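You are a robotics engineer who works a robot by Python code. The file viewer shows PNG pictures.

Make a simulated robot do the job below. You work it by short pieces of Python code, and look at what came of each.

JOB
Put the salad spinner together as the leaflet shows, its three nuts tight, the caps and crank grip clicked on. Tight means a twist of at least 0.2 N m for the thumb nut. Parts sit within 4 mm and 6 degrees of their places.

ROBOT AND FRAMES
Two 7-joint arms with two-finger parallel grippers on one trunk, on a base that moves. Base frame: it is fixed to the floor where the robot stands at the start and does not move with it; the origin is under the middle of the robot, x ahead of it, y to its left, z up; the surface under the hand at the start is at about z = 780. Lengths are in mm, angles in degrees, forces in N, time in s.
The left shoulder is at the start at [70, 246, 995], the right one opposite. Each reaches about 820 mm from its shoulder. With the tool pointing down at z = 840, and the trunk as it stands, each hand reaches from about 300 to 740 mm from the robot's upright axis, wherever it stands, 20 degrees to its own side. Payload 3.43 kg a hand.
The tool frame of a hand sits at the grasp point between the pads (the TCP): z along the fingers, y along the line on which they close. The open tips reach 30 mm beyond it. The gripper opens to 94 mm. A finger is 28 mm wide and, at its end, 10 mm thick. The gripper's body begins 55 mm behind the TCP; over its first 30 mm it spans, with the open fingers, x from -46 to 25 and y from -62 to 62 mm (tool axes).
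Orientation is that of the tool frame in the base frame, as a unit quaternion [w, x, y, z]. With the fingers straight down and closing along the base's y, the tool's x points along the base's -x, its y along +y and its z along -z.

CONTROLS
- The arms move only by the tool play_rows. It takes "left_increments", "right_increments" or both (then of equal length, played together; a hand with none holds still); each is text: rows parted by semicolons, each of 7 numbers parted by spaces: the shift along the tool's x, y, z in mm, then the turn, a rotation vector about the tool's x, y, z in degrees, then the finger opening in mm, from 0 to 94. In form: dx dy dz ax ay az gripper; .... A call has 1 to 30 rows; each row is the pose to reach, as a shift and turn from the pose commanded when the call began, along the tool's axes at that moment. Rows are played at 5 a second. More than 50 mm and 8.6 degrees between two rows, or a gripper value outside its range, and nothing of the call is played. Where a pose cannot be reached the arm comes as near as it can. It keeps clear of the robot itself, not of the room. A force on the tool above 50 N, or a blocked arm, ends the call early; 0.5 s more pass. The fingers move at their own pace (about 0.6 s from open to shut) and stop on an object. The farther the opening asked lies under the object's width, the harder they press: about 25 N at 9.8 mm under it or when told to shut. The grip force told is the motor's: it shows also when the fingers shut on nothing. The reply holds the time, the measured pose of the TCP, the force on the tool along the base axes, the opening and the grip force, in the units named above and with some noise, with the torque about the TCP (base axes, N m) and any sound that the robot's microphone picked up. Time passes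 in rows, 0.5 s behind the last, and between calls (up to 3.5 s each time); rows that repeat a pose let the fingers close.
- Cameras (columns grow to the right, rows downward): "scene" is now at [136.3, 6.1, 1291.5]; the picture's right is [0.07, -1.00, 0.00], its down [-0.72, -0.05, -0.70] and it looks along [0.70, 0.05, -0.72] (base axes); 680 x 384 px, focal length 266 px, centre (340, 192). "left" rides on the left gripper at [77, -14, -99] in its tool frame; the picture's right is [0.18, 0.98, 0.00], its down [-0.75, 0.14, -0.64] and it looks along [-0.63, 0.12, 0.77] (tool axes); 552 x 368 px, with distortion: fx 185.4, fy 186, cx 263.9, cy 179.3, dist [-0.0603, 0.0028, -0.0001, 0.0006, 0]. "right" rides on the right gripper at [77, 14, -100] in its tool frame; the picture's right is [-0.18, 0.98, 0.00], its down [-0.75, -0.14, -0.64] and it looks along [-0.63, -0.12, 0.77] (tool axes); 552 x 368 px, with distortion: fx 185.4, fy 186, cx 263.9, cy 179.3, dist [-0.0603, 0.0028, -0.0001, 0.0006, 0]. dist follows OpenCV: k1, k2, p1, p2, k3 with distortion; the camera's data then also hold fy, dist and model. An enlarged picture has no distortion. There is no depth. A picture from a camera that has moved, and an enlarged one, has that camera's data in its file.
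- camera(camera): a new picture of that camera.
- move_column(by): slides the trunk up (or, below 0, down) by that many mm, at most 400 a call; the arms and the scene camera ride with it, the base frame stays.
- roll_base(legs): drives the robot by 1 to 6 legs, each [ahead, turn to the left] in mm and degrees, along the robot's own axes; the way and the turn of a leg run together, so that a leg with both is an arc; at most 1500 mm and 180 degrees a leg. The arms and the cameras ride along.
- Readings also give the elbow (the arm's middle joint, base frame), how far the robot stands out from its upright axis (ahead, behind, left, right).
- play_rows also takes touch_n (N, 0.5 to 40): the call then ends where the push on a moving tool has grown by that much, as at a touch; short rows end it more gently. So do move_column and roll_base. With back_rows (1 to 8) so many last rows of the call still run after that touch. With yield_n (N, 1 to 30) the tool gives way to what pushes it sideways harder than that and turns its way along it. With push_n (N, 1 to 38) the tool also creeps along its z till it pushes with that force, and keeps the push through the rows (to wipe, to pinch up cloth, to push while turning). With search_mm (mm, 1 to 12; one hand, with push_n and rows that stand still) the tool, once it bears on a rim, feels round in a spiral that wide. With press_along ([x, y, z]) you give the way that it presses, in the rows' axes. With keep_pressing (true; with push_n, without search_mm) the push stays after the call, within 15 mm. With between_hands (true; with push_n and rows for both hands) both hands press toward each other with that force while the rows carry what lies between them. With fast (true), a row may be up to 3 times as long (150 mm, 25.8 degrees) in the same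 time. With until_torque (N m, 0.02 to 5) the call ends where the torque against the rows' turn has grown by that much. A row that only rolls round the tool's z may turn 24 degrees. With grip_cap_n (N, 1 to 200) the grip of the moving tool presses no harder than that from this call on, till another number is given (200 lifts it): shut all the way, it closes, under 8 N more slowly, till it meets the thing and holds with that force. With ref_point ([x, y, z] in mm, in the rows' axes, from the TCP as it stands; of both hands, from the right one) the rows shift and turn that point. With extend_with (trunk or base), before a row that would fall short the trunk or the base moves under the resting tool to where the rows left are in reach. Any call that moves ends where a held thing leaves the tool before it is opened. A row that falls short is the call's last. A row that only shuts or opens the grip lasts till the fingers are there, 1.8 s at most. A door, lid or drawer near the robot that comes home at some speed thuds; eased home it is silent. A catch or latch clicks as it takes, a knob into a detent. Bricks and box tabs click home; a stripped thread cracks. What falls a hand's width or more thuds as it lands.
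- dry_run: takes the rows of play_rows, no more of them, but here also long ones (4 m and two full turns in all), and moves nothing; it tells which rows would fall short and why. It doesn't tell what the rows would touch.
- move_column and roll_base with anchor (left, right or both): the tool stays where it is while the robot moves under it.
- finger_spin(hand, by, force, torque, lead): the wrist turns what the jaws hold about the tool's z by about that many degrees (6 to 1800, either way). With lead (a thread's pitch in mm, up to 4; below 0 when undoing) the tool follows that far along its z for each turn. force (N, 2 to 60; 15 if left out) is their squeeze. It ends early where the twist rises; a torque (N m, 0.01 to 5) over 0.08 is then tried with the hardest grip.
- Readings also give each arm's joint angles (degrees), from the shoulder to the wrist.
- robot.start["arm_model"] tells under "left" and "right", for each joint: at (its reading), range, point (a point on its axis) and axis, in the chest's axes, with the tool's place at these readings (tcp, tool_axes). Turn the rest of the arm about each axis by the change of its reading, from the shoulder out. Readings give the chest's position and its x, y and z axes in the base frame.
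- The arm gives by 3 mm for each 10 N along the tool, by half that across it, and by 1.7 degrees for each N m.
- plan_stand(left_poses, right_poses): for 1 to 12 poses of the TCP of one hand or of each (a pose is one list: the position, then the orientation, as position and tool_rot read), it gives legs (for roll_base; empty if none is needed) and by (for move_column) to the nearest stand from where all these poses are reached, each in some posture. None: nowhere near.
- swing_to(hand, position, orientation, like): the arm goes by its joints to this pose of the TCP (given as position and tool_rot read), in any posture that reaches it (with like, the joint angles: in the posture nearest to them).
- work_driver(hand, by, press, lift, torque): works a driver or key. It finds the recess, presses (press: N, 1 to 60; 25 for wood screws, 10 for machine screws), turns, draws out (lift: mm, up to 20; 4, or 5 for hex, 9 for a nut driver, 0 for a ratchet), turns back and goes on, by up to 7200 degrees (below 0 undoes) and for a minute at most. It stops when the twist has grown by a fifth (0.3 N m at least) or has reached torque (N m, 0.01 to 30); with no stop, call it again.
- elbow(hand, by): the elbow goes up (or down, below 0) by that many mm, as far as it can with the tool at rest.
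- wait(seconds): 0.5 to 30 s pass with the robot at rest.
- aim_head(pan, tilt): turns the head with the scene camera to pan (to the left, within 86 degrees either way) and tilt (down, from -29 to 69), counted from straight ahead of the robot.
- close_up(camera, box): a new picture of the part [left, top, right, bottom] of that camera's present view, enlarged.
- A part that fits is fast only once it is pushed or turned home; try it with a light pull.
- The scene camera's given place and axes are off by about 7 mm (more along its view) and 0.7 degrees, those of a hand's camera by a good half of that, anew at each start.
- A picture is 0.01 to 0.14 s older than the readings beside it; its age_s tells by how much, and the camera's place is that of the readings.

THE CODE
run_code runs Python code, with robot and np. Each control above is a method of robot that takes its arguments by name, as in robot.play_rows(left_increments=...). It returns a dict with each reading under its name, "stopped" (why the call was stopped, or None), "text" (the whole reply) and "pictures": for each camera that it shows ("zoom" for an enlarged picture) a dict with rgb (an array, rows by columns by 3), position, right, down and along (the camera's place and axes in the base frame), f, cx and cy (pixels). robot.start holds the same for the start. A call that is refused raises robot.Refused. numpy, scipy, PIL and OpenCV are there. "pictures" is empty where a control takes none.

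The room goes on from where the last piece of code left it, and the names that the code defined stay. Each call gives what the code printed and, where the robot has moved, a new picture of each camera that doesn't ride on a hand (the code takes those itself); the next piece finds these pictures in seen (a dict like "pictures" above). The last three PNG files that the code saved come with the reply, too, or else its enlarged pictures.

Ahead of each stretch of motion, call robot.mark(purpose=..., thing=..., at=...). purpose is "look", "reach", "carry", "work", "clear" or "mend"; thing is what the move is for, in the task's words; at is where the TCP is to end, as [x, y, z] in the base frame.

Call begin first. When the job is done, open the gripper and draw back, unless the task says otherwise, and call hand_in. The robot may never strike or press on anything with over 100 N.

Request:
begin()

```text
The code runs in /workdir/runs/start0.
time_s: 0.0
left_position: [471.0, 351.3, 1103.5]
left_tool_rot: [-0.001, 0.001, 1.0, 0.0]
left_ft_force: [-0.4, -0.5, 0.6]
left_torque: [0.02, 0.01, -0.01]
left_opening: 94.0
left_grasp_force: 0.0
left_joint angles: [167.4, -6.4, -24.0, 82.2, 45.2, -107.7, 11.7]
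left_elbow: [159.1, 224.6, 1270.3]
right_position: [514.7, -41.4, 1135.4]
right_tool_rot: [0.0, 0.0, 1.0, 0.0]
right_ft_force: [-0.8, -0.3, 0.2]
right_torque: [-0.01, 0.01, 0.04]
right_opening: 93.9
right_grasp_force: 0.1
right_joint angles: [149.4, -4.7, 36.8, 50.3, 120.1, 127.1, 166.3]
right_elbow: [237.2, -205.4, 1229.8]
trunk travel left (down, up): [-575.0, 265.0]
robot x, y, heading: [-1.2, -2.3, 0.2]
stands out: [564.0, 272.0, 413.0, 309.0]
chest position: [-0.2, -0.2, 994.2]
chest axes: [[1.0, 0.0, -0.0001], [0.0, 1.0, -0.0001], [0.0001, 0.0001, 1.0]]
head pan, tilt: [4.0, 45.8]
at 0 s; pictures: scene
```

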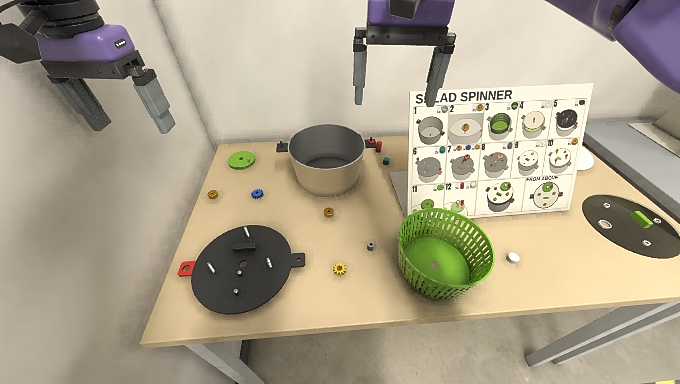

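```python
from PIL import Image
import json
print(robot.start.keys())
print(robot.start['arm_model'])
r=robot.close_up(camera='scene',box=[400,80,600,220])
p=r['pictures']['zoom']
print({k:(v if k!='rgb' else v.shape) for k,v in p.items()})
print(r['text'])
```

```text
dict_keys(['stopped', 'text', 'time_s', 'left_position', 'left_tool_rot', 'left_ft_force', 'left_torque', 'left_opening', 'left_grasp_force', 'left_joint angles', 'left_elbow', 'right_position', 'right_tool_rot', 'right_ft_force', 'right_torque', 'right_opening', 'right_grasp_force', 'right_joint angles', 'right_elbow', 'trunk travel left (down, up)', 'robot x, y, heading', 'stands out', 'chest position', 'chest axes', 'head pan, tilt', 'pictures', 'arm_model'])
{'left': {'at': [167.44, -6.36, -24.03, 82.2, 45.19, -107.7, 11.67], 'range': [[-66.0, 170.0], [-23.0, 147.0], [-147.0, 147.0], [2.0, 144.0], [-164.0, 164.0], [-164.0, 164.0], [-172.0, 172.0]], 'point': [[69.9, 177.0, 0.1], [69.9, 246.2, 0.1], [88.6, 236.6, 84.4], [159.1, 226.1, 276.4], [260.5, 262.5, 303.3], [470.3, 350.3, 298.4], [470.3, 350.3, 243.4]], 'axis': [[0.0, -1.0, -0.0001], [-0.9761, 0.0, 0.2173], [-0.2159, 0.1109, -0.9701], [-0.3755, 0.9077, 0.1873], [-0.9223, -0.386, 0.0213], [-0.1758, -0.8482, 0.4996], [-0.0008, -0.0005, 1.0]], 'slides': [False, False, False, False, False, False, False], 'tcp': [470.5, 350.4, 108.4], 'tool_axes': [[-1.0, 0.0004, -0.0008], [0.0004, 1.0, 0.0004], [0.0008, 0.0005, -1.0]]}, 'right': {'at': [149.44, -4.67, 36.81, 50.32, 120.12, 127.13, 166.33], 'range': [[-66.0, 170.0], [-23.0, 147.0], [-147.0, 147.0], [2.0, 144.0], [-164.0, 164.0], [-164.0, 164.0], [-172.0, 172.0]], 'point': [[69.9, -177.2, 0.1], [69.9, -246.4, 0.1], [113.9, -239.3, 74.6], [236.3, -205.1, 235.3], [324.6, -159.8, 285.0], [514.5, -43.5, 331.1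], [514.6, -43.5, 276.1]], 'axis': [[0.0, -1.0, -0.0001], [0.8612, 0.0, -0.5083], [0.5066, 0.0813, 0.8583], [-0.5491, 0.798, 0.2485], [0.8351, 0.5115, 0.2026], [0.2049, 0.8413, -0.5002], [0.0002, 0.0, -1.0]], 'slides': [False, False, False, False, False, False, False], 'tcp': [514.6, -43.5, 141.1], 'tool_axes': [[-1.0, 0.0002, -0.0002], [0.0002, 1.0, 0.0], [0.0002, 0.0, -1.0]]}}
{'position': array([ 136.3,    6.1, 1291.5]), 'right': array([ 6.960e-02, -9.976e-01,  1.000e-04]), 'down': array([-0.7154, -0.05  , -0.6969]), 'along': array([ 0.6952,  0.0484, -0.7172]), 'f': 730.2, 'cx': -98.9, 'cy': 307.2, 'age_s': 0.017, 'rgb': (384, 680, 3)}
2.74 times; it has an f, cx and cy of its own
at 0 s; pictures: 002_zoom.png
```

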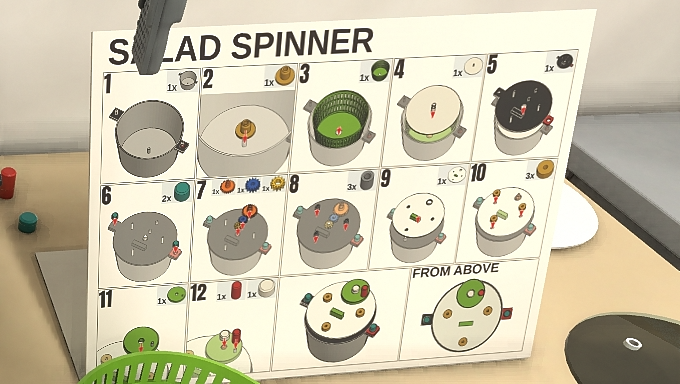

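```python
def zoom(cam,box,name=None):
    r=robot.close_up(camera=cam,box=[float(b) for b in box])
    p=r['pictures']['zoom']
    if name: Image.fromarray(p['rgb']).save(name)
    return p
def grid(ims,ncol,name):
    h,w=ims[0].shape[:2]
    nr=(len(ims)+ncol-1)//ncol
    G=np.zeros((nr*h,ncol*w,3),np.uint8)
    for i,im in enumerate(ims):
        G[(i//ncol)*h:(i//ncol+1)*h,(i%ncol)*w:(i%ncol+1)*w]=im
    Image.fromarray(G).save(name)
zoom('scene',[410,100,490,146],'a.png')
zoom('scene',[480,100,560,146],'b.png')
zoom('scene',[525,95,605,141],'c.png')
```

```text
at 0 s; pictures: a.png, b.png, c.png
```

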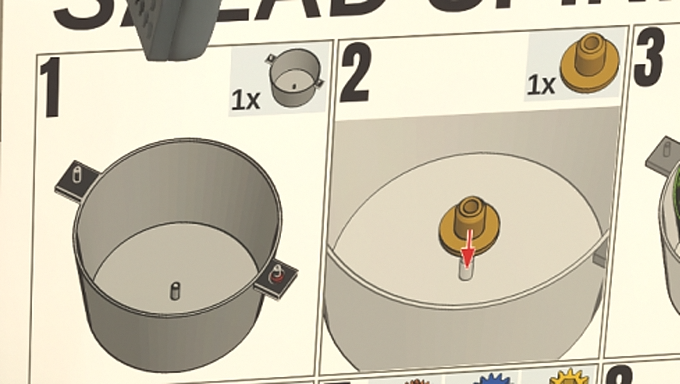

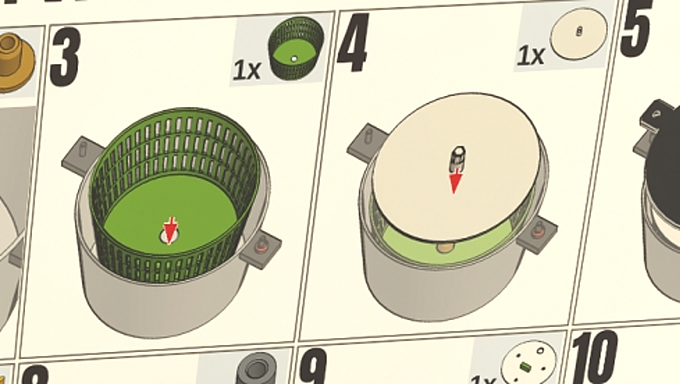

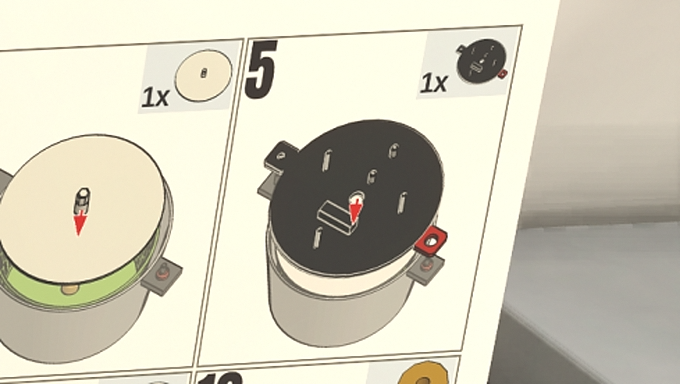

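```python
zoom('scene',[408,142,488,188],'a.png')
zoom('scene',[470,140,550,186],'b.png')
zoom('scene',[515,135,595,181],'c.png')
```

```text
at 0 s; pictures: a.png, b.png, c.png
```

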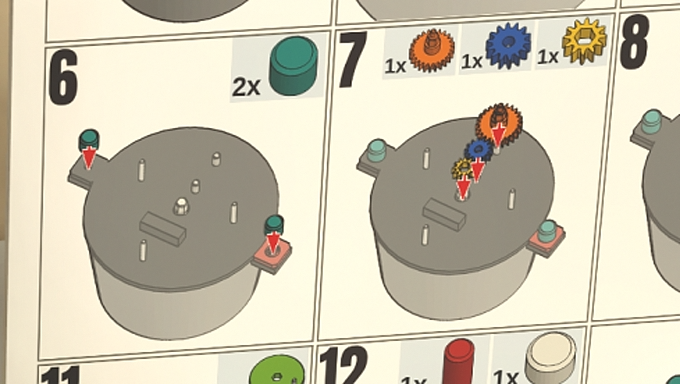

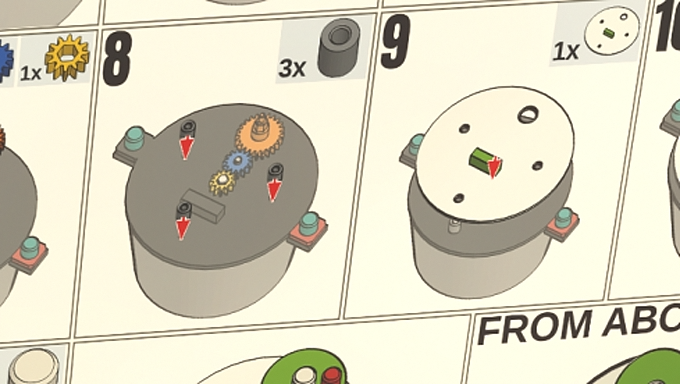

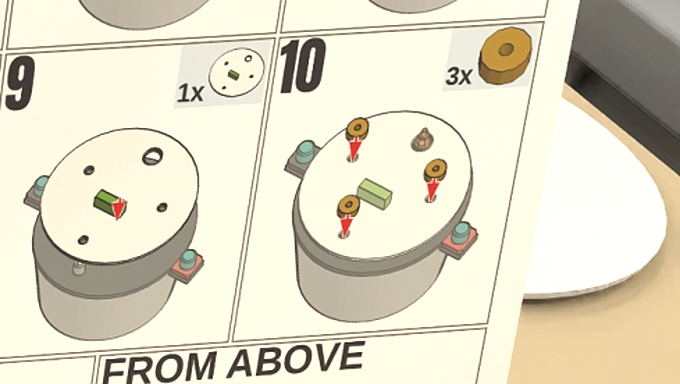

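```python
zoom('scene',[408,178,488,224],'a.png')
zoom('scene',[465,174,545,220],'b.png')
zoom('scene',[510,172,590,218],'c.png')
```

```text
at 0 s; pictures: a.png, b.png, c.png
```

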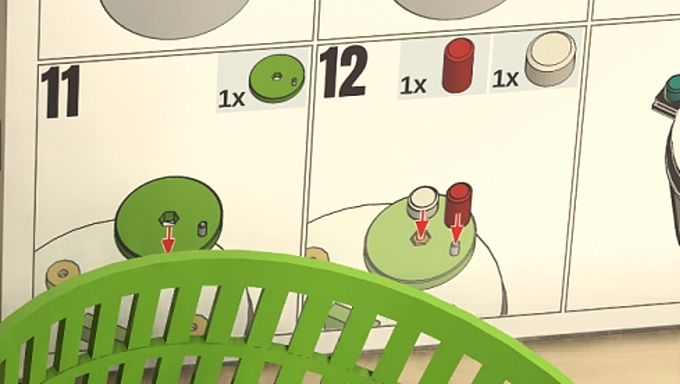

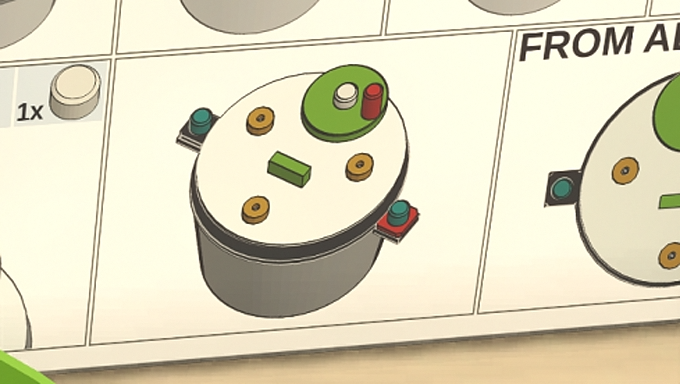

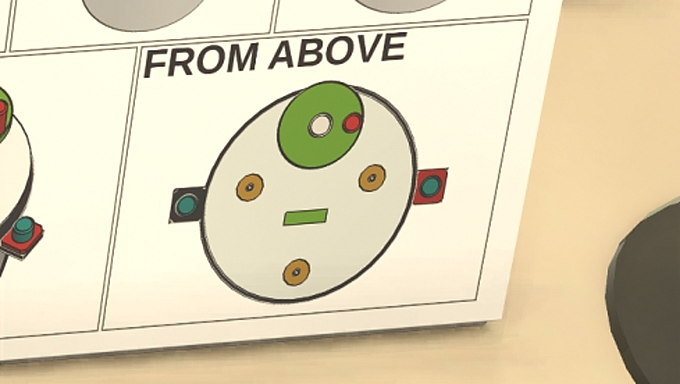

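```python
zoom('scene',[170,110,400,240],'a.png')
zoom('scene',[160,200,400,335],'b.png')
zoom('scene',[480,130,680,290],'c.png')
```

```text
at 0 s; pictures: a.png, b.png, c.png
```

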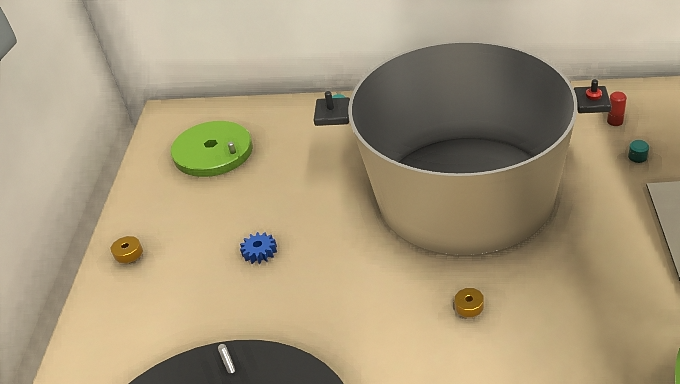

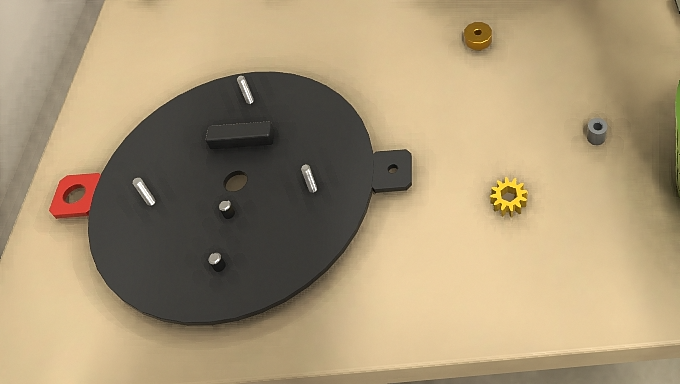

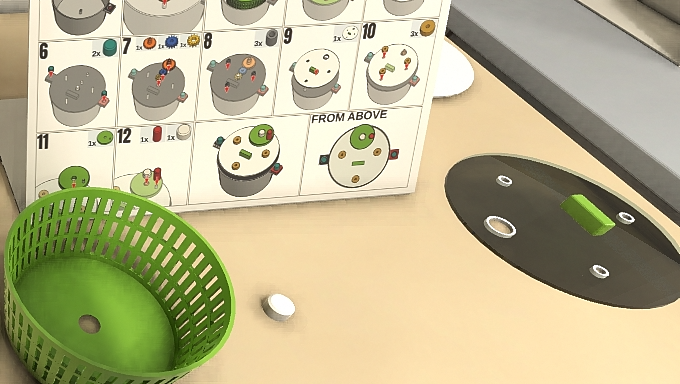

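```python
def cam(c,name=None):
    r=robot.camera(camera=c)
    p=r['pictures'][c]
    if name: Image.fromarray(p['rgb']).save(name)
    return p
pl=cam('left','a.png'); pr=cam('right','b.png')
print({k:(v if k!='rgb' else v.shape) for k,v in pl.items()})
print({k:(v if k!='rgb' else v.shape) for k,v in pr.items()})
```

```text
{'position': array([ 392.8,  336.4, 1203.1]), 'right': array([-0.1847,  0.9828, -0.0011]), 'down': array([0.7538, 0.1424, 0.6415]), 'along': array([ 0.6306,  0.1177, -0.7671]), 'f': 185.4, 'cx': 263.9, 'cy': 179.3, 'fy': 186.0, 'dist': array([-0.0603,  0.0028, -0.0001,  0.0006,  0.    ]), 'model': 'radial', 'age_s': 0.027, 'rgb': (368, 552, 3)}
{'position': array([ 437.9,  -28.5, 1236.2]), 'right': array([ 0.1836,  0.983 , -0.0025]), 'down': array([ 0.7537, -0.1391,  0.6423]), 'along': array([ 0.631 , -0.1198, -0.7665]), 'f': 185.4, 'cx': 263.9, 'cy': 179.3, 'fy': 186.0, 'dist': array([-0.0603,  0.0028, -0.0001,  0.0006,  0.    ]), 'model': 'radial', 'age_s': 0.037, 'rgb': (368, 552, 3)}
at 0 s; pictures: a.png, b.png
```

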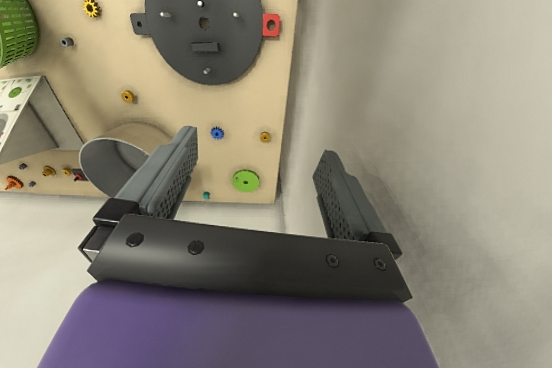

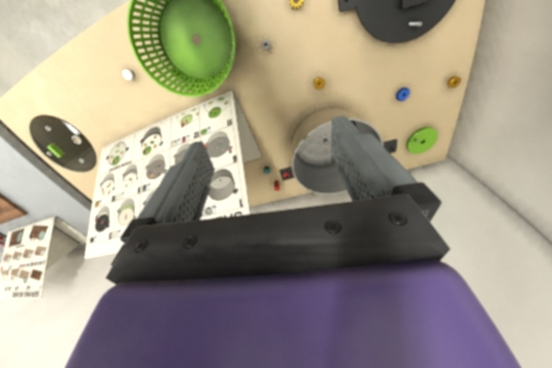

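```python
def zoomr(cam,box,name):
    p=zoom(cam,box)
    Image.fromarray(p['rgb'][::-1,::-1]).save(name)
    return p
z1=zoomr('left',[0,130,120,210],'a.png')
z2=zoomr('left',[60,60,300,220],'b.png')
z3=zoomr('right',[230,90,370,200],'c.png')
```

```text
at 0 s; pictures: a.png, b.png, c.png
```

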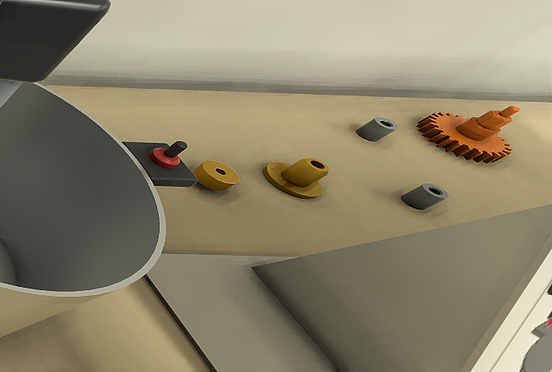

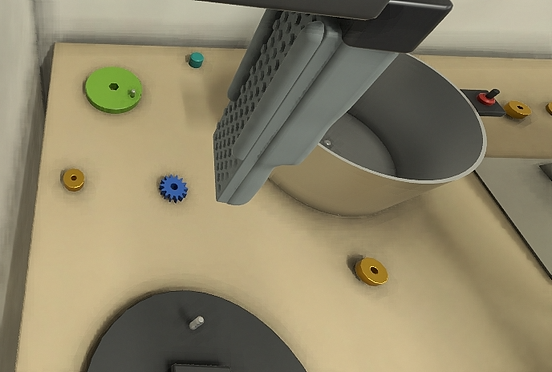

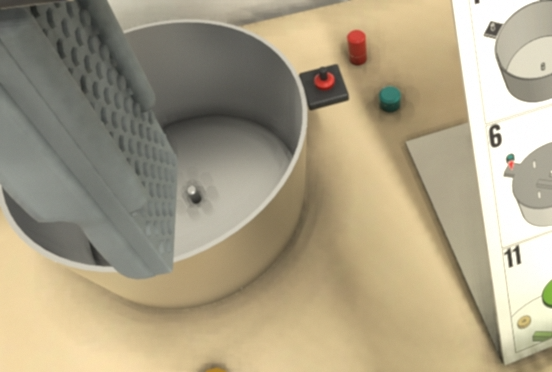

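```python
import cv2
from scipy.spatial.transform import Rotation as Rot
np.set_printoptions(precision=1,suppress=True,linewidth=150)
def ray(p,u,v):
    fx=p['f']; fy=p.get('fy',fx)
    if 'dist' in p and p['dist'] is not None:
        K=np.array([[fx,0,p['cx']],[0,fy,p['cy']],[0,0,1.]])
        x,y=cv2.undistortPointsIter(np.array([[[u,v]]],float),K,np.array(p['dist'],float),None,None,(3,50,1e-9))[0,0]
    else:
        x=(u-p['cx'])/fx; y=(v-p['cy'])/fy
    d=x*np.array(p['right'])+y*np.array(p['down'])+np.array(p['along'])
    return np.array(p['position'],float),d/np.linalg.norm(d)
def onz(p,u,v,z):
    o,d=ray(p,u,v); return o+d*(z-o[2])/d[2]
def proj(p,P):
    P=np.atleast_2d(np.array(P,float))-np.array(p['position'])
    X=P@np.array(p['right']);Y=P@np.array(p['down']);Z=P@np.array(p['along'])
    x=X/Z;y=Y/Z
    fx=p['f']; fy=p.get('fy',fx)
    if 'dist' in p and p['dist'] is not None:
        k1,k2,p1,p2,k3=p['dist']; r2=x*x+y*y
        s=1+k1*r2+k2*r2*r2+k3*r2**3
        x,y=x*s+2*p1*x*y+p2*(r2+2*x*x), y*s+p1*(r2+2*y*y)+2*p2*x*y
    return np.stack([x*fx+p['cx'],y*fy+p['cy']],1)
def tri(obs):
    A=np.zeros((3,3));b=np.zeros(3)
    rs=[ray(*o) for o in obs]
    for o,d in rs:
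        M=np.eye(3)-np.outer(d,d);A+=M;b+=M@o
    P=np.linalg.solve(A,b)
    return P,[round(float(np.linalg.norm(np.cross(P-o,d))),1) for o,d in rs]
S=robot.start['pictures']['scene']
for n,(u,v,z) in dict(nutL=(213,193,790),blue=(257,193,788),crank=(241,159,790),nutC=(329,211,790),yellow=(339,268,788),spacer=(371,244,795),white=(513,256,792),teal=(386,159,792),red=(379,143,810),lidhole=(243,264,785),baskethole=(434,265,783),
    t1=(140,345,780),t2=(219,143,780),t3=(680,298,780),lf1=(409,222,780),lf2=(570,211,780),lf0=(390,172,780),cover=(632,227,785),plate=(585,158,783)).items():
    print(n,onz(S,u,v,z))
print('tri blue',tri([(S,257,193),(pl,217,132),(pr,403,94)]))
print('tri nutC',tri([(S,329,211),(pl,127.5,96),(pr,319,82)]))
print('leaf TL',tri([(S,409,91),(pr,248,215)]))
def rz(p,u,v): 
    h,w=p['rgb'].shape[:2]; return (p,w-1-u,h-1-v)
for n,(u,v,z) in dict(nut=(220,172,790),bush=(318,164,802),bushbase=(295,179,784),sp1=(385,123,795),sp2=(432,190,795),orange=(465,138,788),orangetop=(515,108,825)).items():
    print(n,onz(*rz(z1,u,v),z))
print('teal2',onz(*rz(z2,196,57),792))
```

```text
nutL [595.6 371.3 790. ]
blue [605.5 257.4 788. ]
crank [738.9 344.4 790. ]
nutC [555.6  62.4 790. ]
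yellow [406.   26.9 788. ]
spacer [464.2 -39.  795. ]
white [ 457.2 -339.4  792. ]
teal [766.6 -87.2 792. ]
red [820.7 -66.3 810. ]
lidhole [402.7 228.9 785. ]
baskethole [ 429.4 -171.7  783. ]
t1 [242.3 358.1 780. ]
t2 [827.  449.9 780. ]
t3 [ 393.  -634.5  780. ]
lf1 [ 543.  -132.6  780. ]
lf2 [ 606.1 -538.9  780. ]
lf0 [722.6 -97.9 780. ]
cover [ 560.6 -653.1  785. ]
plate [ 825.  -692.9  783. ]
tri blue (array([605.6, 261.5, 792.9]), [6.1, 0.6, 5.7])
tri nutC (array([550.4,  66.7, 797.8]), [5.2, 1.4, 4.7])
leaf TL (array([ 654.3,  -94.4, 1053.3]), [0.1, 0.1])
nut [ 818.9 -200.8  790. ]
bush [ 830.6 -268.5  802. ]
bushbase [ 828.5 -266.3  784. ]
sp1 [ 901.5 -366.6  795. ]
sp2 [ 824.9 -352.   795. ]
orange [ 902.9 -434.9  788. ]
orangetop [ 903.6 -433.2  825. ]
teal2 [833.6 232.8 792. ]
at 0 s; pictures: none, as the robot has not moved
```

```python
import time
S0=S
# keep sharp enlargements of the first stand for later triangulation
Z0={}
for n,b in dict(bowlL=[265,120,345,166],bowlR=[325,120,405,166],bowl=[265,118,405,200],lid=[170,220,320,320],crank=[215,140,285,180],basket=[385,200,510,305]).items():
    Z0[n]=zoom('scene',b)
robot.mark(purpose='look',thing='drive plate and cover',at=[514.7,-41.4,1135.4])
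r=robot.aim_head(pan=-42,tilt=36)
print(r['text'])
```

```text
time_s: 1.5
left_position: [471.0, 351.3, 1103.5]
left_tool_rot: [-0.001, 0.001, 1.0, 0.0]
left_ft_force: [-0.5, -0.7, 0.7]
left_torque: [-0.01, 0.04, 0.0]
left_opening: 94.0
left_grasp_force: 0.0
left_joint angles: [167.4, -6.4, -24.0, 82.2, 45.2, -107.7, 11.7]
left_elbow: [159.1, 224.6, 1270.3]
right_position: [514.7, -41.4, 1135.4]
right_tool_rot: [0.0, 0.0, 1.0, 0.0]
right_ft_force: [-0.1, -0.4, -0.1]
right_torque: [0.01, -0.01, 0.0]
right_opening: 93.9
right_grasp_force: 0.1
right_joint angles: [149.4, -4.7, 36.8, 50.3, 120.1, 127.1, 166.3]
right_elbow: [237.2, -205.4, 1229.8]
trunk travel left (down, up): [-575.0, 265.0]
robot x, y, heading: [-1.2, -2.3, 0.2]
stands out: [564.0, 272.0, 413.0, 309.0]
chest position: [-0.2, -0.2, 994.2]
chest axes: [[1.0, 0.0, -0.0001], [0.0, 1.0, -0.0001], [0.0001, 0.0001, 1.0]]
head pan, tilt: [-41.9, 35.9]
at 2 s; pictures: scene, 023_zoom.png, 024_zoom.png, 025_zoom.png
```

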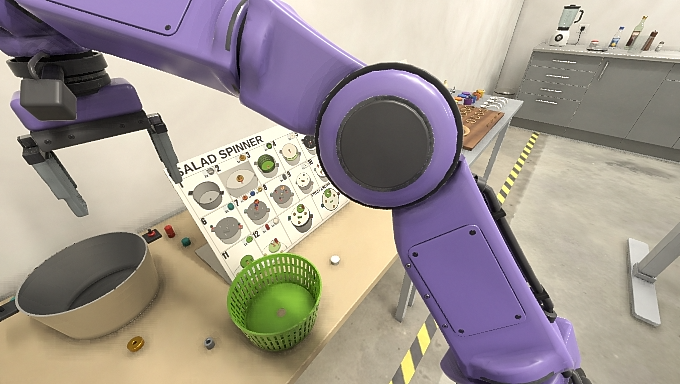

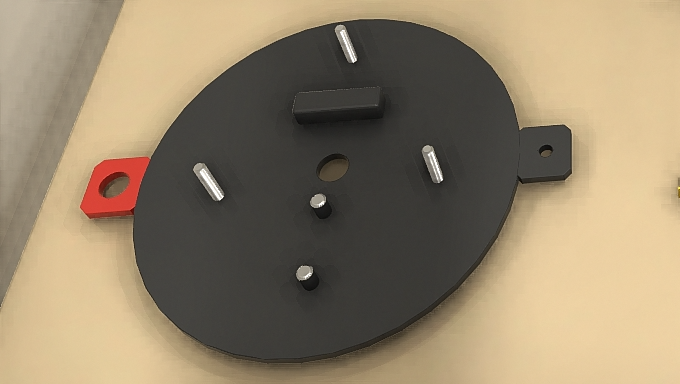

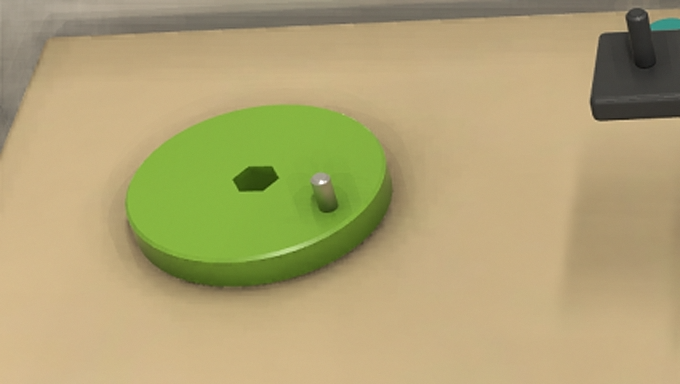

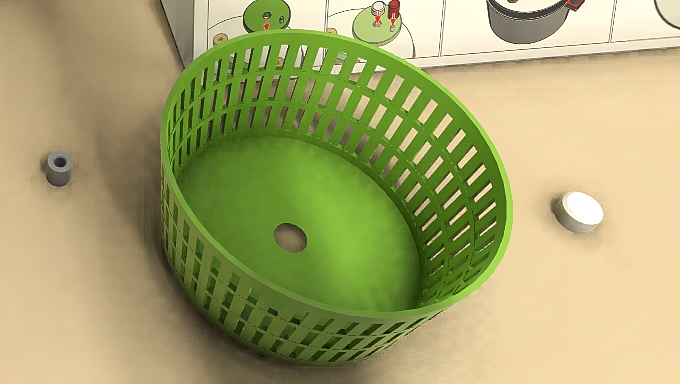

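```python
S1=seen['scene']
za=zoomr('left',[0,50,160,200],'a.png')
zb=zoomr('right',[0,70,270,270],'b.png')
zc=zoom('scene',[0,0,340,230],'c.png')
print(S1['position'])
```

```text
[ 120.2  -62.8 1307.1]
at 2 s; pictures: a.png, b.png, c.png
```

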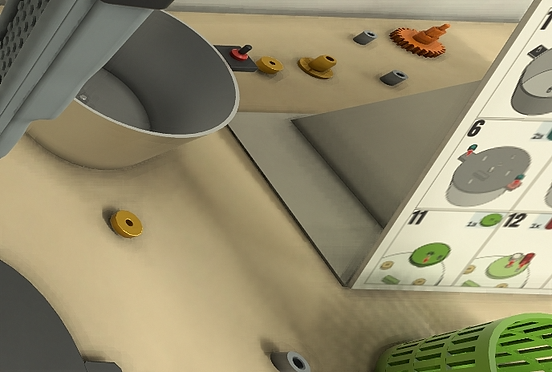

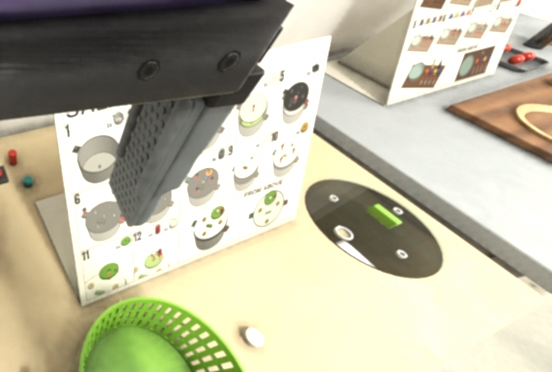

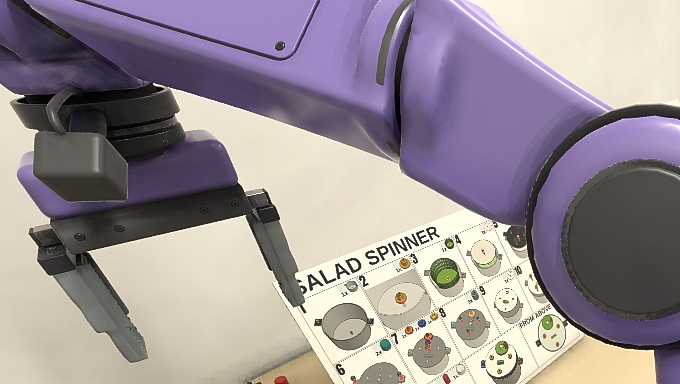

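```python
lib=r'''
import numpy as np, cv2
from scipy.spatial.transform import Rotation as Rot
from scipy.optimize import least_squares
def q2R(q): 
    return Rot.from_quat([q[1],q[2],q[3],q[0]]).as_matrix()
def R2q(R):
    x,y,z,w=Rot.from_matrix(R).as_quat(); return [float(w),float(x),float(y),float(z)]
def Rz(a): return Rot.from_euler('z',a,degrees=True).as_matrix()
RD=np.array([[-1.,0,0],[0,1,0],[0,0,-1]])
def down(yaw): return Rz(yaw)@RD      # yaw 0: camera on the -x side
def rodr(a,t):
    K=np.array([[0,-a[2],a[1]],[a[2],0,-a[0]],[-a[1],a[0],0]])
    return np.eye(3)+np.sin(t)*K+(1-np.cos(t))*K@K
'''
exec(lib)
AM=robot.start['arm_model']
def fk(hand,q):
    m=AM[hand]; R=np.eye(3); t=np.zeros(3); pts=[];axs=[]
    for i in range(7):
        a=np.array(m['axis'][i],float);a/=np.linalg.norm(a); p=np.array(m['point'][i],float)
        pts.append(R@p+t); axs.append(R@a)
        Ri=rodr(a,np.radians(q[i]-m['at'][i]))
        t=t+R@(p-Ri@p); R=R@Ri
    T=np.array(m['tool_axes'],float).T
    u,_,vt=np.linalg.svd(T);T=u@vt
    return R@np.array(m['tcp'])+t, R@T, np.array(pts), np.array(axs)
for h in ('left','right'):
    for q in ([0,0,0,0,0,0,0],[90,0,0,0,0,0,0],[0,0,0,90,0,0,0]):
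        P,R,pts,axs=fk(h,q); print(h,q,P); print(pts); print(np.round(axs,2).tolist()); print(np.round(R,2).tolist())
for pose in ([829,-267,815],[903,-434,820],[825,-352,812],[820,-650,825],[690,65,820]):
    for yaw in (0,-80,90):
        try:
            r=robot.plan_stand(right_poses=[pose+R2q(down(yaw))]); print(pose,yaw,r['text'])
        except Exception as e: print(e)
```

```text
left [0, 0, 0, 0, 0, 0, 0] [  70.2  246.3 -813.9]
[[  69.9  177.     0.1]
 [  69.9  246.2    0.1]
 [  70.   246.2  -86.8]
 [  40.4  246.2 -289.4]
 [  70.1  246.2 -396.4]
 [  70.1  246.3 -623.9]
 [  70.1  246.3 -678.9]]
[[0.0, -1.0, -0.0], [1.0, 0.0, 0.0], [-0.0, -0.0, 1.0], [-0.0, 1.0, 0.0], [-0.0, -0.0, 1.0], [-0.0, -0.87, 0.5], [-0.0, -0.0, 1.0]]
[[-1.0, 0.0, 0.0], [0.0, 1.0, 0.0], [-0.0, 0.0, -1.0]]
left [90, 0, 0, 0, 0, 0, 0] [883.9 246.2   0.4]
[[ 69.9 177.    0.1]
 [ 69.9 246.2   0.1]
 [156.8 246.2   0.2]
 [359.4 246.2 -29.4]
 [466.4 246.2   0.3]
 [693.9 246.2   0.3]
 [748.9 246.2   0.3]]
[[0.0, -1.0, -0.0], [-0.0, -0.0, 1.0], [-1.0, 0.0, -0.0], [-0.0, 1.0, 0.0], [-1.0, -0.0, -0.0], [-0.5, -0.87, -0.0], [-1.0, -0.0, -0.0]]
[[0.0, -0.0, 1.0], [0.0, 1.0, 0.0], [-1.0, 0.0, 0.0]]
left [0, 0, 0, 90, 0, 0, 0] [-484.1  246.3 -319.2]
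[[  69.9  177.     0.1]
 [  69.9  246.2    0.1]
 [  70.   246.2  -86.8]
 [  40.4  246.2 -289.4]
 [ -66.6  246.2 -319.1]
 [-294.1  246.3 -319.1]
 [-349.1  246.2 -319.1]]
[[0.0, -1.0, -0.0], [1.0, 0.0, 0.0], [-0.0, -0.0, 1.0], [-0.0, 1.0, 0.0], [1.0, -0.0, 0.0], [0.5, -0.87, 0.0], [1.0, -0.0, 0.0]]
[[-0.0, 0.0, -1.0], [0.0, 1.0, 0.0], [1.0, -0.0, -0.0]]
right [0, 0, 0, 0, 0, 0, 0] [  69.8 -246.3 -813.8]
[[  69.9 -177.2    0.1]
 [  69.9 -246.4    0.1]
 [  69.9 -246.4  -86.7]
 [  40.3 -246.3 -289.5]
 [  69.9 -246.3 -396.4]
 [  69.9 -246.3 -623.8]
 [  69.8 -246.3 -678.8]]
[[0.0, -1.0, -0.0], [-1.0, -0.0, -0.0], [0.0, 0.0, -1.0], [-0.0, 1.0, 0.0], [0.0, 0.0, -1.0], [0.0, -0.87, -0.5], [0.0, -0.0, -1.0]]
[[-1.0, -0.0, 0.0], [-0.0, 1.0, -0.0], [-0.0, -0.0, -1.0]]
right [90, 0, 0, 0, 0, 0, 0] [ 883.8 -246.4    0. ]
[[  69.9 -177.2    0.1]
 [  69.9 -246.4    0.1]
 [ 156.7 -246.4    0.1]
 [ 359.4 -246.3  -29.5]
 [ 466.4 -246.3    0.1]
 [ 693.8 -246.3    0.1]
 [ 748.8 -246.4    0. ]]
[[0.0, -1.0, -0.0], [0.0, 0.0, -1.0], [1.0, -0.0, 0.0], [0.0, 1.0, 0.0], [1.0, -0.0, 0.0], [0.5, -0.87, 0.0], [1.0, -0.0, 0.0]]
[[0.0, 0.0, 1.0], [0.0, 1.0, -0.0], [-1.0, 0.0, 0.0]]
right [0, 0, 0, 90, 0, 0, 0] [-484.1 -246.4 -319. ]
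[[  69.9 -177.2    0.1]
 [  69.9 -246.4    0.1]
 [  69.9 -246.4  -86.7]
 [  40.3 -246.3 -289.5]
 [ -66.7 -246.3 -319.1]
 [-294.1 -246.3 -319.1]
 [-349.1 -246.3 -319. ]]
[[0.0, -1.0, -0.0], [-1.0, -0.0, -0.0], [0.0, 0.0, -1.0], [-0.0, 1.0, 0.0], [-1.0, -0.0, -0.0], [-0.5, -0.87, -0.0], [-1.0, -0.0, -0.0]]
[[-0.0, -0.0, -1.0], [-0.0, 1.0, -0.0], [1.0, 0.0, -0.0]]
[829, -267, 815] 0 legs: [[300.0, 0.0]]
by: 100.0
[829, -267, 815] -80 legs: [[300.0, 0.0]]
by: 100.0
[829, -267, 815] 90 legs: [[300.0, 0.0]]
by: 100.0
[903, -434, 820] 0 legs: [[0.0, -14.0], [309.2, 0.0], [0.0, 29.0]]
by: 100.0
[903, -434, 820] -80 legs: [[0.0, -14.0], [309.2, 0.0], [0.0, 29.0]]
by: 100.0
[903, -434, 820] 90 legs: [[0.0, -14.0], [309.2, 0.0], [0.0, 29.0]]
by: 100.0
[825, -352, 812] 0 legs: [[300.0, 0.0]]
by: 100.0
[825, -352, 812] -80 legs: [[300.0, 0.0]]
by: 100.0
[825, -352, 812] 90 legs: [[300.0, 0.0]]
by: 100.0
[820, -650, 825] 0 legs: [[0.0, -36.9], [375.0, 0.0], [0.0, 36.9]]
by: 100.0
[820, -650, 825] -80 legs: [[0.0, -36.9], [375.0, 0.0], [0.0, 36.9]]
by: 100.0
[820, -650, 825] 90 legs: [[0.0, -36.9], [375.0, 0.0], [0.0, 36.9]]
by: 100.0
[690, 65, 820] 0 legs: [[150.0, 0.0], [0.0, 15.0]]
by: 0.0
[690, 65, 820] -80 legs: [[150.0, 0.0], [0.0, 15.0]]
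by: 0.0
[690, 65, 820] 90 legs: [[150.0, 0.0], [0.0, 15.0]]
by: 0.0
at 2 s; pictures: scene
```

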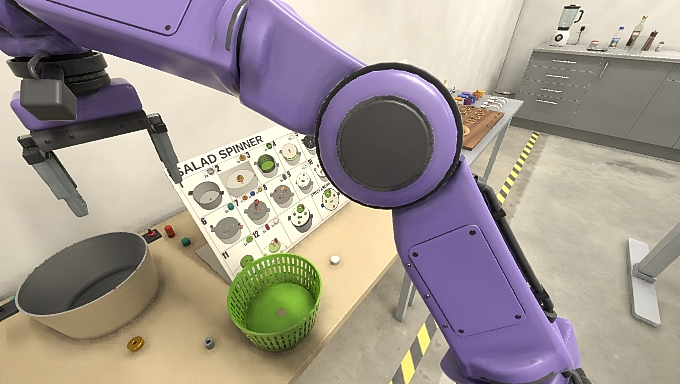

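```python
robot.mark(purpose='reach',thing='bushing',at=[514.7,-41.4,1135.4])
r=robot.move_column(by=255,anchor='both')
print(r['text'])
robot.mark(purpose='look',thing='room in front of the base',at=[514.7,-41.4,1135.4])
r=robot.aim_head(pan=-5,tilt=66)
print(r['text'])
```

```text
time_s: 4.0
left_position: [471.1, 350.3, 1102.1]
left_tool_rot: [-0.001, 0.001, 1.0, 0.0]
left_ft_force: [0.5, 0.7, 0.7]
left_torque: [0.0, -0.02, 0.01]
left_opening: 94.0
left_grasp_force: 0.1
left_joint angles: [163.3, -8.8, -23.6, 99.9, 38.8, -81.2, -3.4]
left_elbow: [180.0, 210.9, 1388.2]
right_position: [516.2, -43.0, 1134.1]
right_tool_rot: [0.0, 0.0, 1.0, 0.0]
right_ft_force: [0.2, 0.3, 0.3]
right_torque: [0.01, -0.02, -0.02]
right_opening: 93.9
right_grasp_force: 0.0
right_joint angles: [157.2, -15.1, 17.2, 75.5, 158.7, 93.5, 172.4]
right_elbow: [203.2, -164.0, 1366.5]
right hand out of reach, approached as far as the arm can: row 1
trunk travel left (down, up): [-702.0, 138.0]
robot x, y, heading: [-1.2, -2.3, 0.2]
stands out: [561.0, 272.0, 412.0, 313.0]
chest position: [1.1, 0.1, 1119.8]
chest axes: [[1.0, 0.0, -0.0002], [0.0, 1.0, 0.0], [0.0002, 0.0, 1.0]]
head pan, tilt: [-41.9, 35.9]
time_s: 5.5
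left_position: [471.2, 350.4, 1102.6]
left_tool_rot: [-0.001, 0.001, 1.0, 0.0]
left_ft_force: [-0.2, 0.6, -0.3]
left_torque: [0.02, -0.01, 0.03]
left_opening: 94.0
left_grasp_force: 0.0
left_joint angles: [163.3, -8.8, -23.6, 99.9, 38.8, -81.2, -3.3]
left_elbow: [180.0, 210.9, 1388.2]
right_position: [516.2, -42.9, 1134.6]
right_tool_rot: [0.0, 0.0, 1.0, 0.0]
right_ft_force: [-0.1, -0.7, 0.9]
right_torque: [0.02, 0.0, 0.01]
right_opening: 93.9
right_grasp_force: 0.0
right_joint angles: [157.2, -15.0, 17.2, 75.5, 158.7, 93.5, 172.4]
right_elbow: [203.2, -164.0, 1366.5]
trunk travel left (down, up): [-702.0, 138.0]
robot x, y, heading: [-1.2, -2.3, 0.2]
stands out: [561.0, 272.0, 412.0, 313.0]
chest position: [1.1, 0.1, 1119.8]
chest axes: [[1.0, 0.0, -0.0002], [0.0, 1.0, -0.0001], [0.0002, 0.0001, 1.0]]
head pan, tilt: [-5.0, 66.0]
at 5 s; pictures: scene
```

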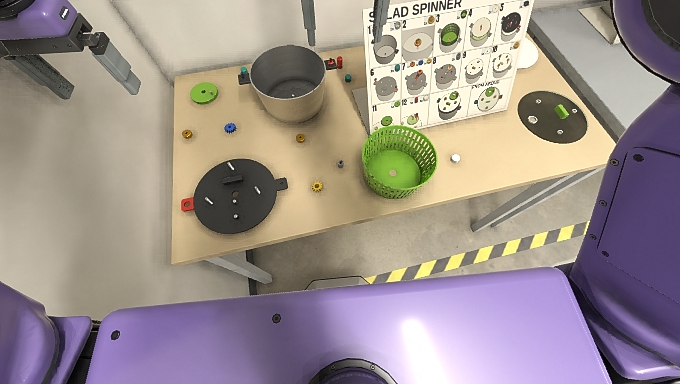

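```python
S2=seen['scene']; print(S2['position'])
for x in (900,1000,1100,1200):
    r=robot.plan_stand(right_poses=[[x,0,900]+R2q(down(0))]); print(x,r['text'])
for z in (0,150,250,350): print(z,onz(S2,335,277,z),onz(S2,308,284,z),onz(S2,365,280,z))
print('chest',[onz(S2,335,288,z) for z in (1150,1180,1210)])
for n,uv in dict(t1=(171,264),t2=(175,75),t3=(608,164)).items(): print(n,onz(S2,*uv,780))
print('feet',onz(S2,268,281,0),onz(S2,473,229,0))
zoom('scene',[160,200,420,310],'a.png')
zoom('scene',[440,0,680,240],'b.png')
```

```text
[ 112.7   -5.3 1390.2]
900 legs: [[0.0, -14.0], [309.2, 0.0], [0.0, 44.0]]
by: 0.0
1000 legs: [[225.0, 0.0], [0.0, 60.0]]
by: 0.0
1100 legs: None
by: None
1200 legs: None
by: None
0 [267.7   6.2   0. ] [246.2 142.    0. ] [ 240.4 -141.6    0. ]
150 [251.    4.9 150. ] [231.8 126.1 150. ] [ 226.7 -126.9  150. ]
250 [239.8   4.1 250. ] [222.2 115.6 250. ] [ 217.5 -117.1  250. ]
350 [228.7   3.3 350. ] [212.6 105.  350. ] [ 208.3 -107.3  350. ]
chest [array([ 130.5,   -2.6, 1150. ]), array([ 128.3,   -2.9, 1180. ]), array([ 126.1,   -3.3, 1210. ])]
t1 [240.4 363.4 780. ]
t2 [826.2 449.2 780. ]
t3 [ 402.6 -738.9  780. ]
feet [277.6 339.8   0. ] [ 450.1 -753.6    0. ]
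at 5 s; pictures: scene, a.png, b.png
```

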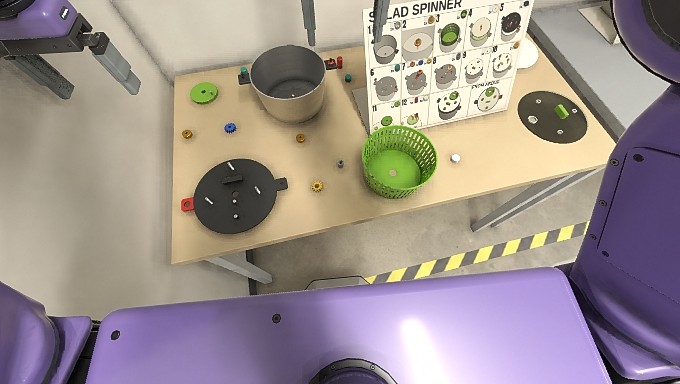

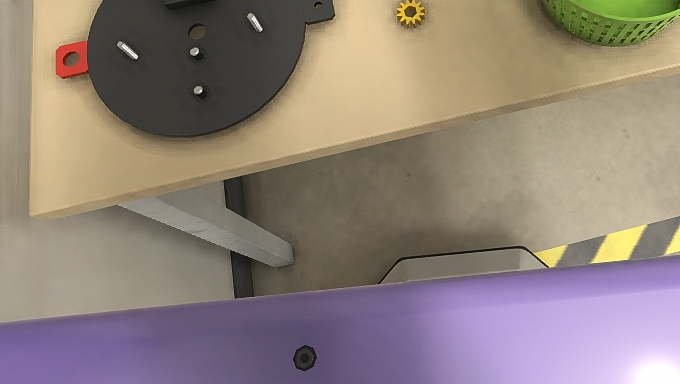

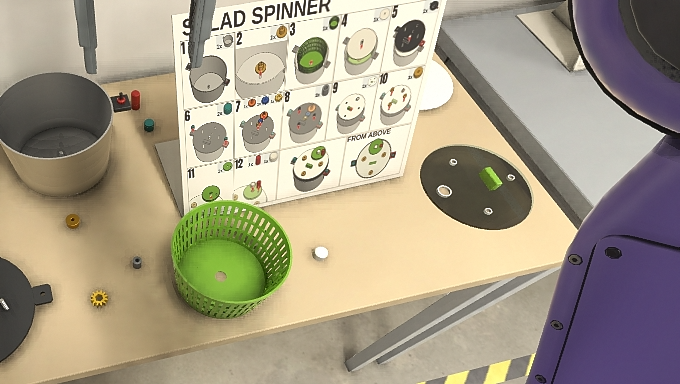

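```python
TH=8.4
def T2W(u,v,z=0): return Rz(TH)@np.array([u,v,z],float)
def W2T(P): return Rz(-TH)@np.array(P,float)
for n,obs in dict(TL=[(S0,409,91),(S2,362.5,8)],BL=[(S0,409,222),(S2,371,134)],BR=[(S0,570,211),(S2,506,110)]).items():
    P,e=tri(obs); print(n,P,e,W2T(P))
o,d=ray(S0,593.5,83.5); print('TR',W2T(o+d*(1053-o[2])/d[2]))
print('baseback',W2T(onz(S0,390,172,782)),W2T(onz(S2,353,91,782)),W2T(onz(*rz(z1,143,255),782)),'leg',W2T(onz(*rz(z1,251,266),782)))
for uv in [(540,45),(570,90),(600,135),(531,55)]: print(W2T(onz(S2,*uv,780)))
zp=zoom('scene',[495,20,575,80],'a.png')
for n,P in dict(bush=(829,-267,0),nutB=(819,-201,0),sp1=(901,-367,0),sp2=(825,-352,0),orange=(903,-434,0)).items(): print(n,W2T(P))
zb=zoom('scene',[230,35,360,125],'b.png')
```

```text
TL [ 680.2 -100.6 1041.1] [1.1, 1.1] [ 658.2 -198.9 1041.1]
BL [ 571.8 -139.1  747.8] [3.7, 3.7] [ 545.3 -221.1  747.8]
BR [ 576.1 -504.6  812.2] [0.3, 0.3] [ 496.2 -583.4  812.2]
TR [ 638.6 -578.7 1053. ]
baseback [ 698.3 -201.7  782. ] [ 688.9 -199.5  782. ] [ 702.5 -214.2  782. ] leg [ 696.  -289.9  782. ]
[ 742.1 -856.1  780. ]
[ 542.8 -839.9  780. ]
[ 376.6 -826.4  780. ]
[ 706.3 -802.6  780. ]
bush [ 781.1 -385.2    0. ]
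nutB [ 780.9 -318.5    0. ]
sp1 [ 837.7 -494.7    0. ]
sp2 [ 764.7 -468.7    0. ]
orange [ 829.9 -561.3    0. ]
at 5 s; pictures: a.png, b.png
```

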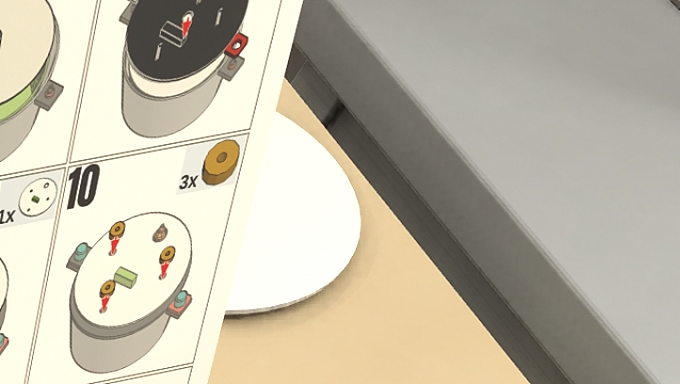

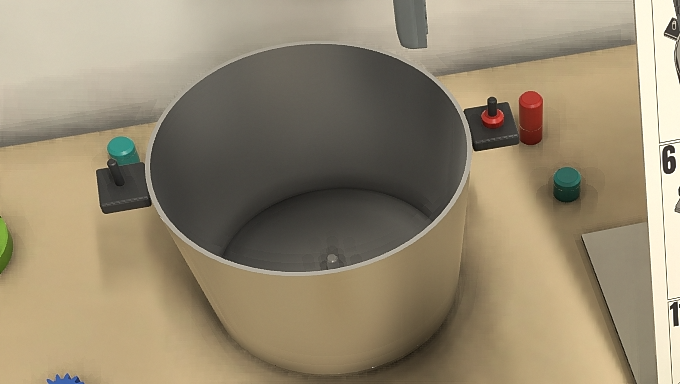

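```python
from scipy.ndimage import map_coordinates, gaussian_filter
from PIL import ImageDraw
def circ(c,r,n=120,a0=0,a1=360):
    a=np.radians(np.linspace(a0,a1,n,endpoint=(a1-a0)<360))
    return np.stack([c[0]+r*np.cos(a),c[1]+r*np.sin(a),np.full(len(a),float(c[2]))],1)
def overlay(p,curves=(),pts=(),name=None,s=2,flip=False,crop=None,ticks=False):
    im=Image.fromarray(p['rgb']).resize((p['rgb'].shape[1]*s,p['rgb'].shape[0]*s),Image.BICUBIC)
    d=ImageDraw.Draw(im)
    cols=[(255,0,0),(0,255,255),(255,0,255),(255,255,0),(0,255,0),(0,0,255)]
    for i,c in enumerate(curves):
        uv=(proj(p,c)+0.5)*s-0.5
        for a in uv: d.point((a[0],a[1]),fill=cols[i%6]); d.point((a[0]+1,a[1]),fill=cols[i%6])
    for i,P in enumerate(pts):
        a=(proj(p,P)[0]+0.5)*s-0.5
        d.line([a[0]-5,a[1],a[0]+5,a[1]],fill=cols[i%6]);d.line([a[0],a[1]-5,a[0],a[1]+5],fill=cols[i%6])
    if flip: im=im.rotate(180)
    if name: im.save(name)
    return im
def circ_from_px(p,uvs,z):
    P=np.array([onz(p,u,v,z) for u,v in uvs])[:,:2]
    A=np.c_[2*P,np.ones(len(P))]; s=np.linalg.lstsq(A,(P**2).sum(1),rcond=None)[0]
    r=np.sqrt(s[2]+s[0]**2+s[1]**2); return np.array([s[0],s[1],z]),r,np.abs(np.linalg.norm(P-s[:2],axis=1)-r).max()
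rimb=[(146,170),(320,41),(471,155),(305,275),(200,80),(420,66),(200,250),(420,238)]
for z in (880,890,900,910): print(z,circ_from_px(zb,rimb,z))
print('pin',onz(zb,332,259,800), 'front base',onz(zb,335,376,780))
rimk=[(161,140),(275,29),(513,215),(390,323),(410,62),(230,262)]
for z in (860,870,880,890): print(z,circ_from_px(Z0['basket'],rimk,z))
print('hole',onz(Z0['basket'],290.5,237,783))
print(circ_from_px(Z0['basket'],[(274,234),(287,223),(307,240),(294,252)],783))
print('plate',circ_from_px(zp,[(277,111),(330,155),(360,220),(325,285),(230,313)],783))
Image.fromarray(Z0['bowl']['rgb']).save('a.png')
Image.fromarray(Z0['bowlL']['rgb']).save('b.png')
Image.fromarray(Z0['bowlR']['rgb']).save('c.png')
```

```text
880 (array([699.7,  80.8, 880. ]), np.float64(99.23560570501614), np.float64(1.2533239794619817))
890 (array([688.2,  79.1, 890. ]), np.float64(97.29057227293038), np.float64(1.2287586328802291))
900 (array([676.7,  77.4, 900. ]), np.float64(95.3455388408457), np.float64(1.2041932862877758))
910 (array([665.2,  75.7, 910. ]), np.float64(93.40050540876064), np.float64(1.1796279396966725))
pin [690.1  80.5 800. ] front base [607.8  82.9 780. ]
860 (array([ 433.4, -174.3,  860. ]), np.float64(88.22580150655394), np.float64(0.9180576404929752))
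870 (array([ 426.5, -170.1,  870. ]), np.float64(86.18117111242857), np.float64(0.8967816812228477))
880 (array([ 419.6, -165.9,  880. ]), np.float64(84.13654071830233), np.float64(0.8755057219509013))
890 (array([ 412.8, -161.7,  890. ]), np.float64(82.0919103241771), np.float64(0.8542297626758142))
hole [ 429.9 -171.6  783. ]
(array([ 429.7, -171.6,  783. ]), np.float64(9.206226225971932), np.float64(0.020417272997146796))
plate (array([ 843.9, -628.2,  783. ]), np.float64(88.33586938761464), np.float64(0.41120571747944723))
at 5 s; pictures: a.png, b.png, c.png
```

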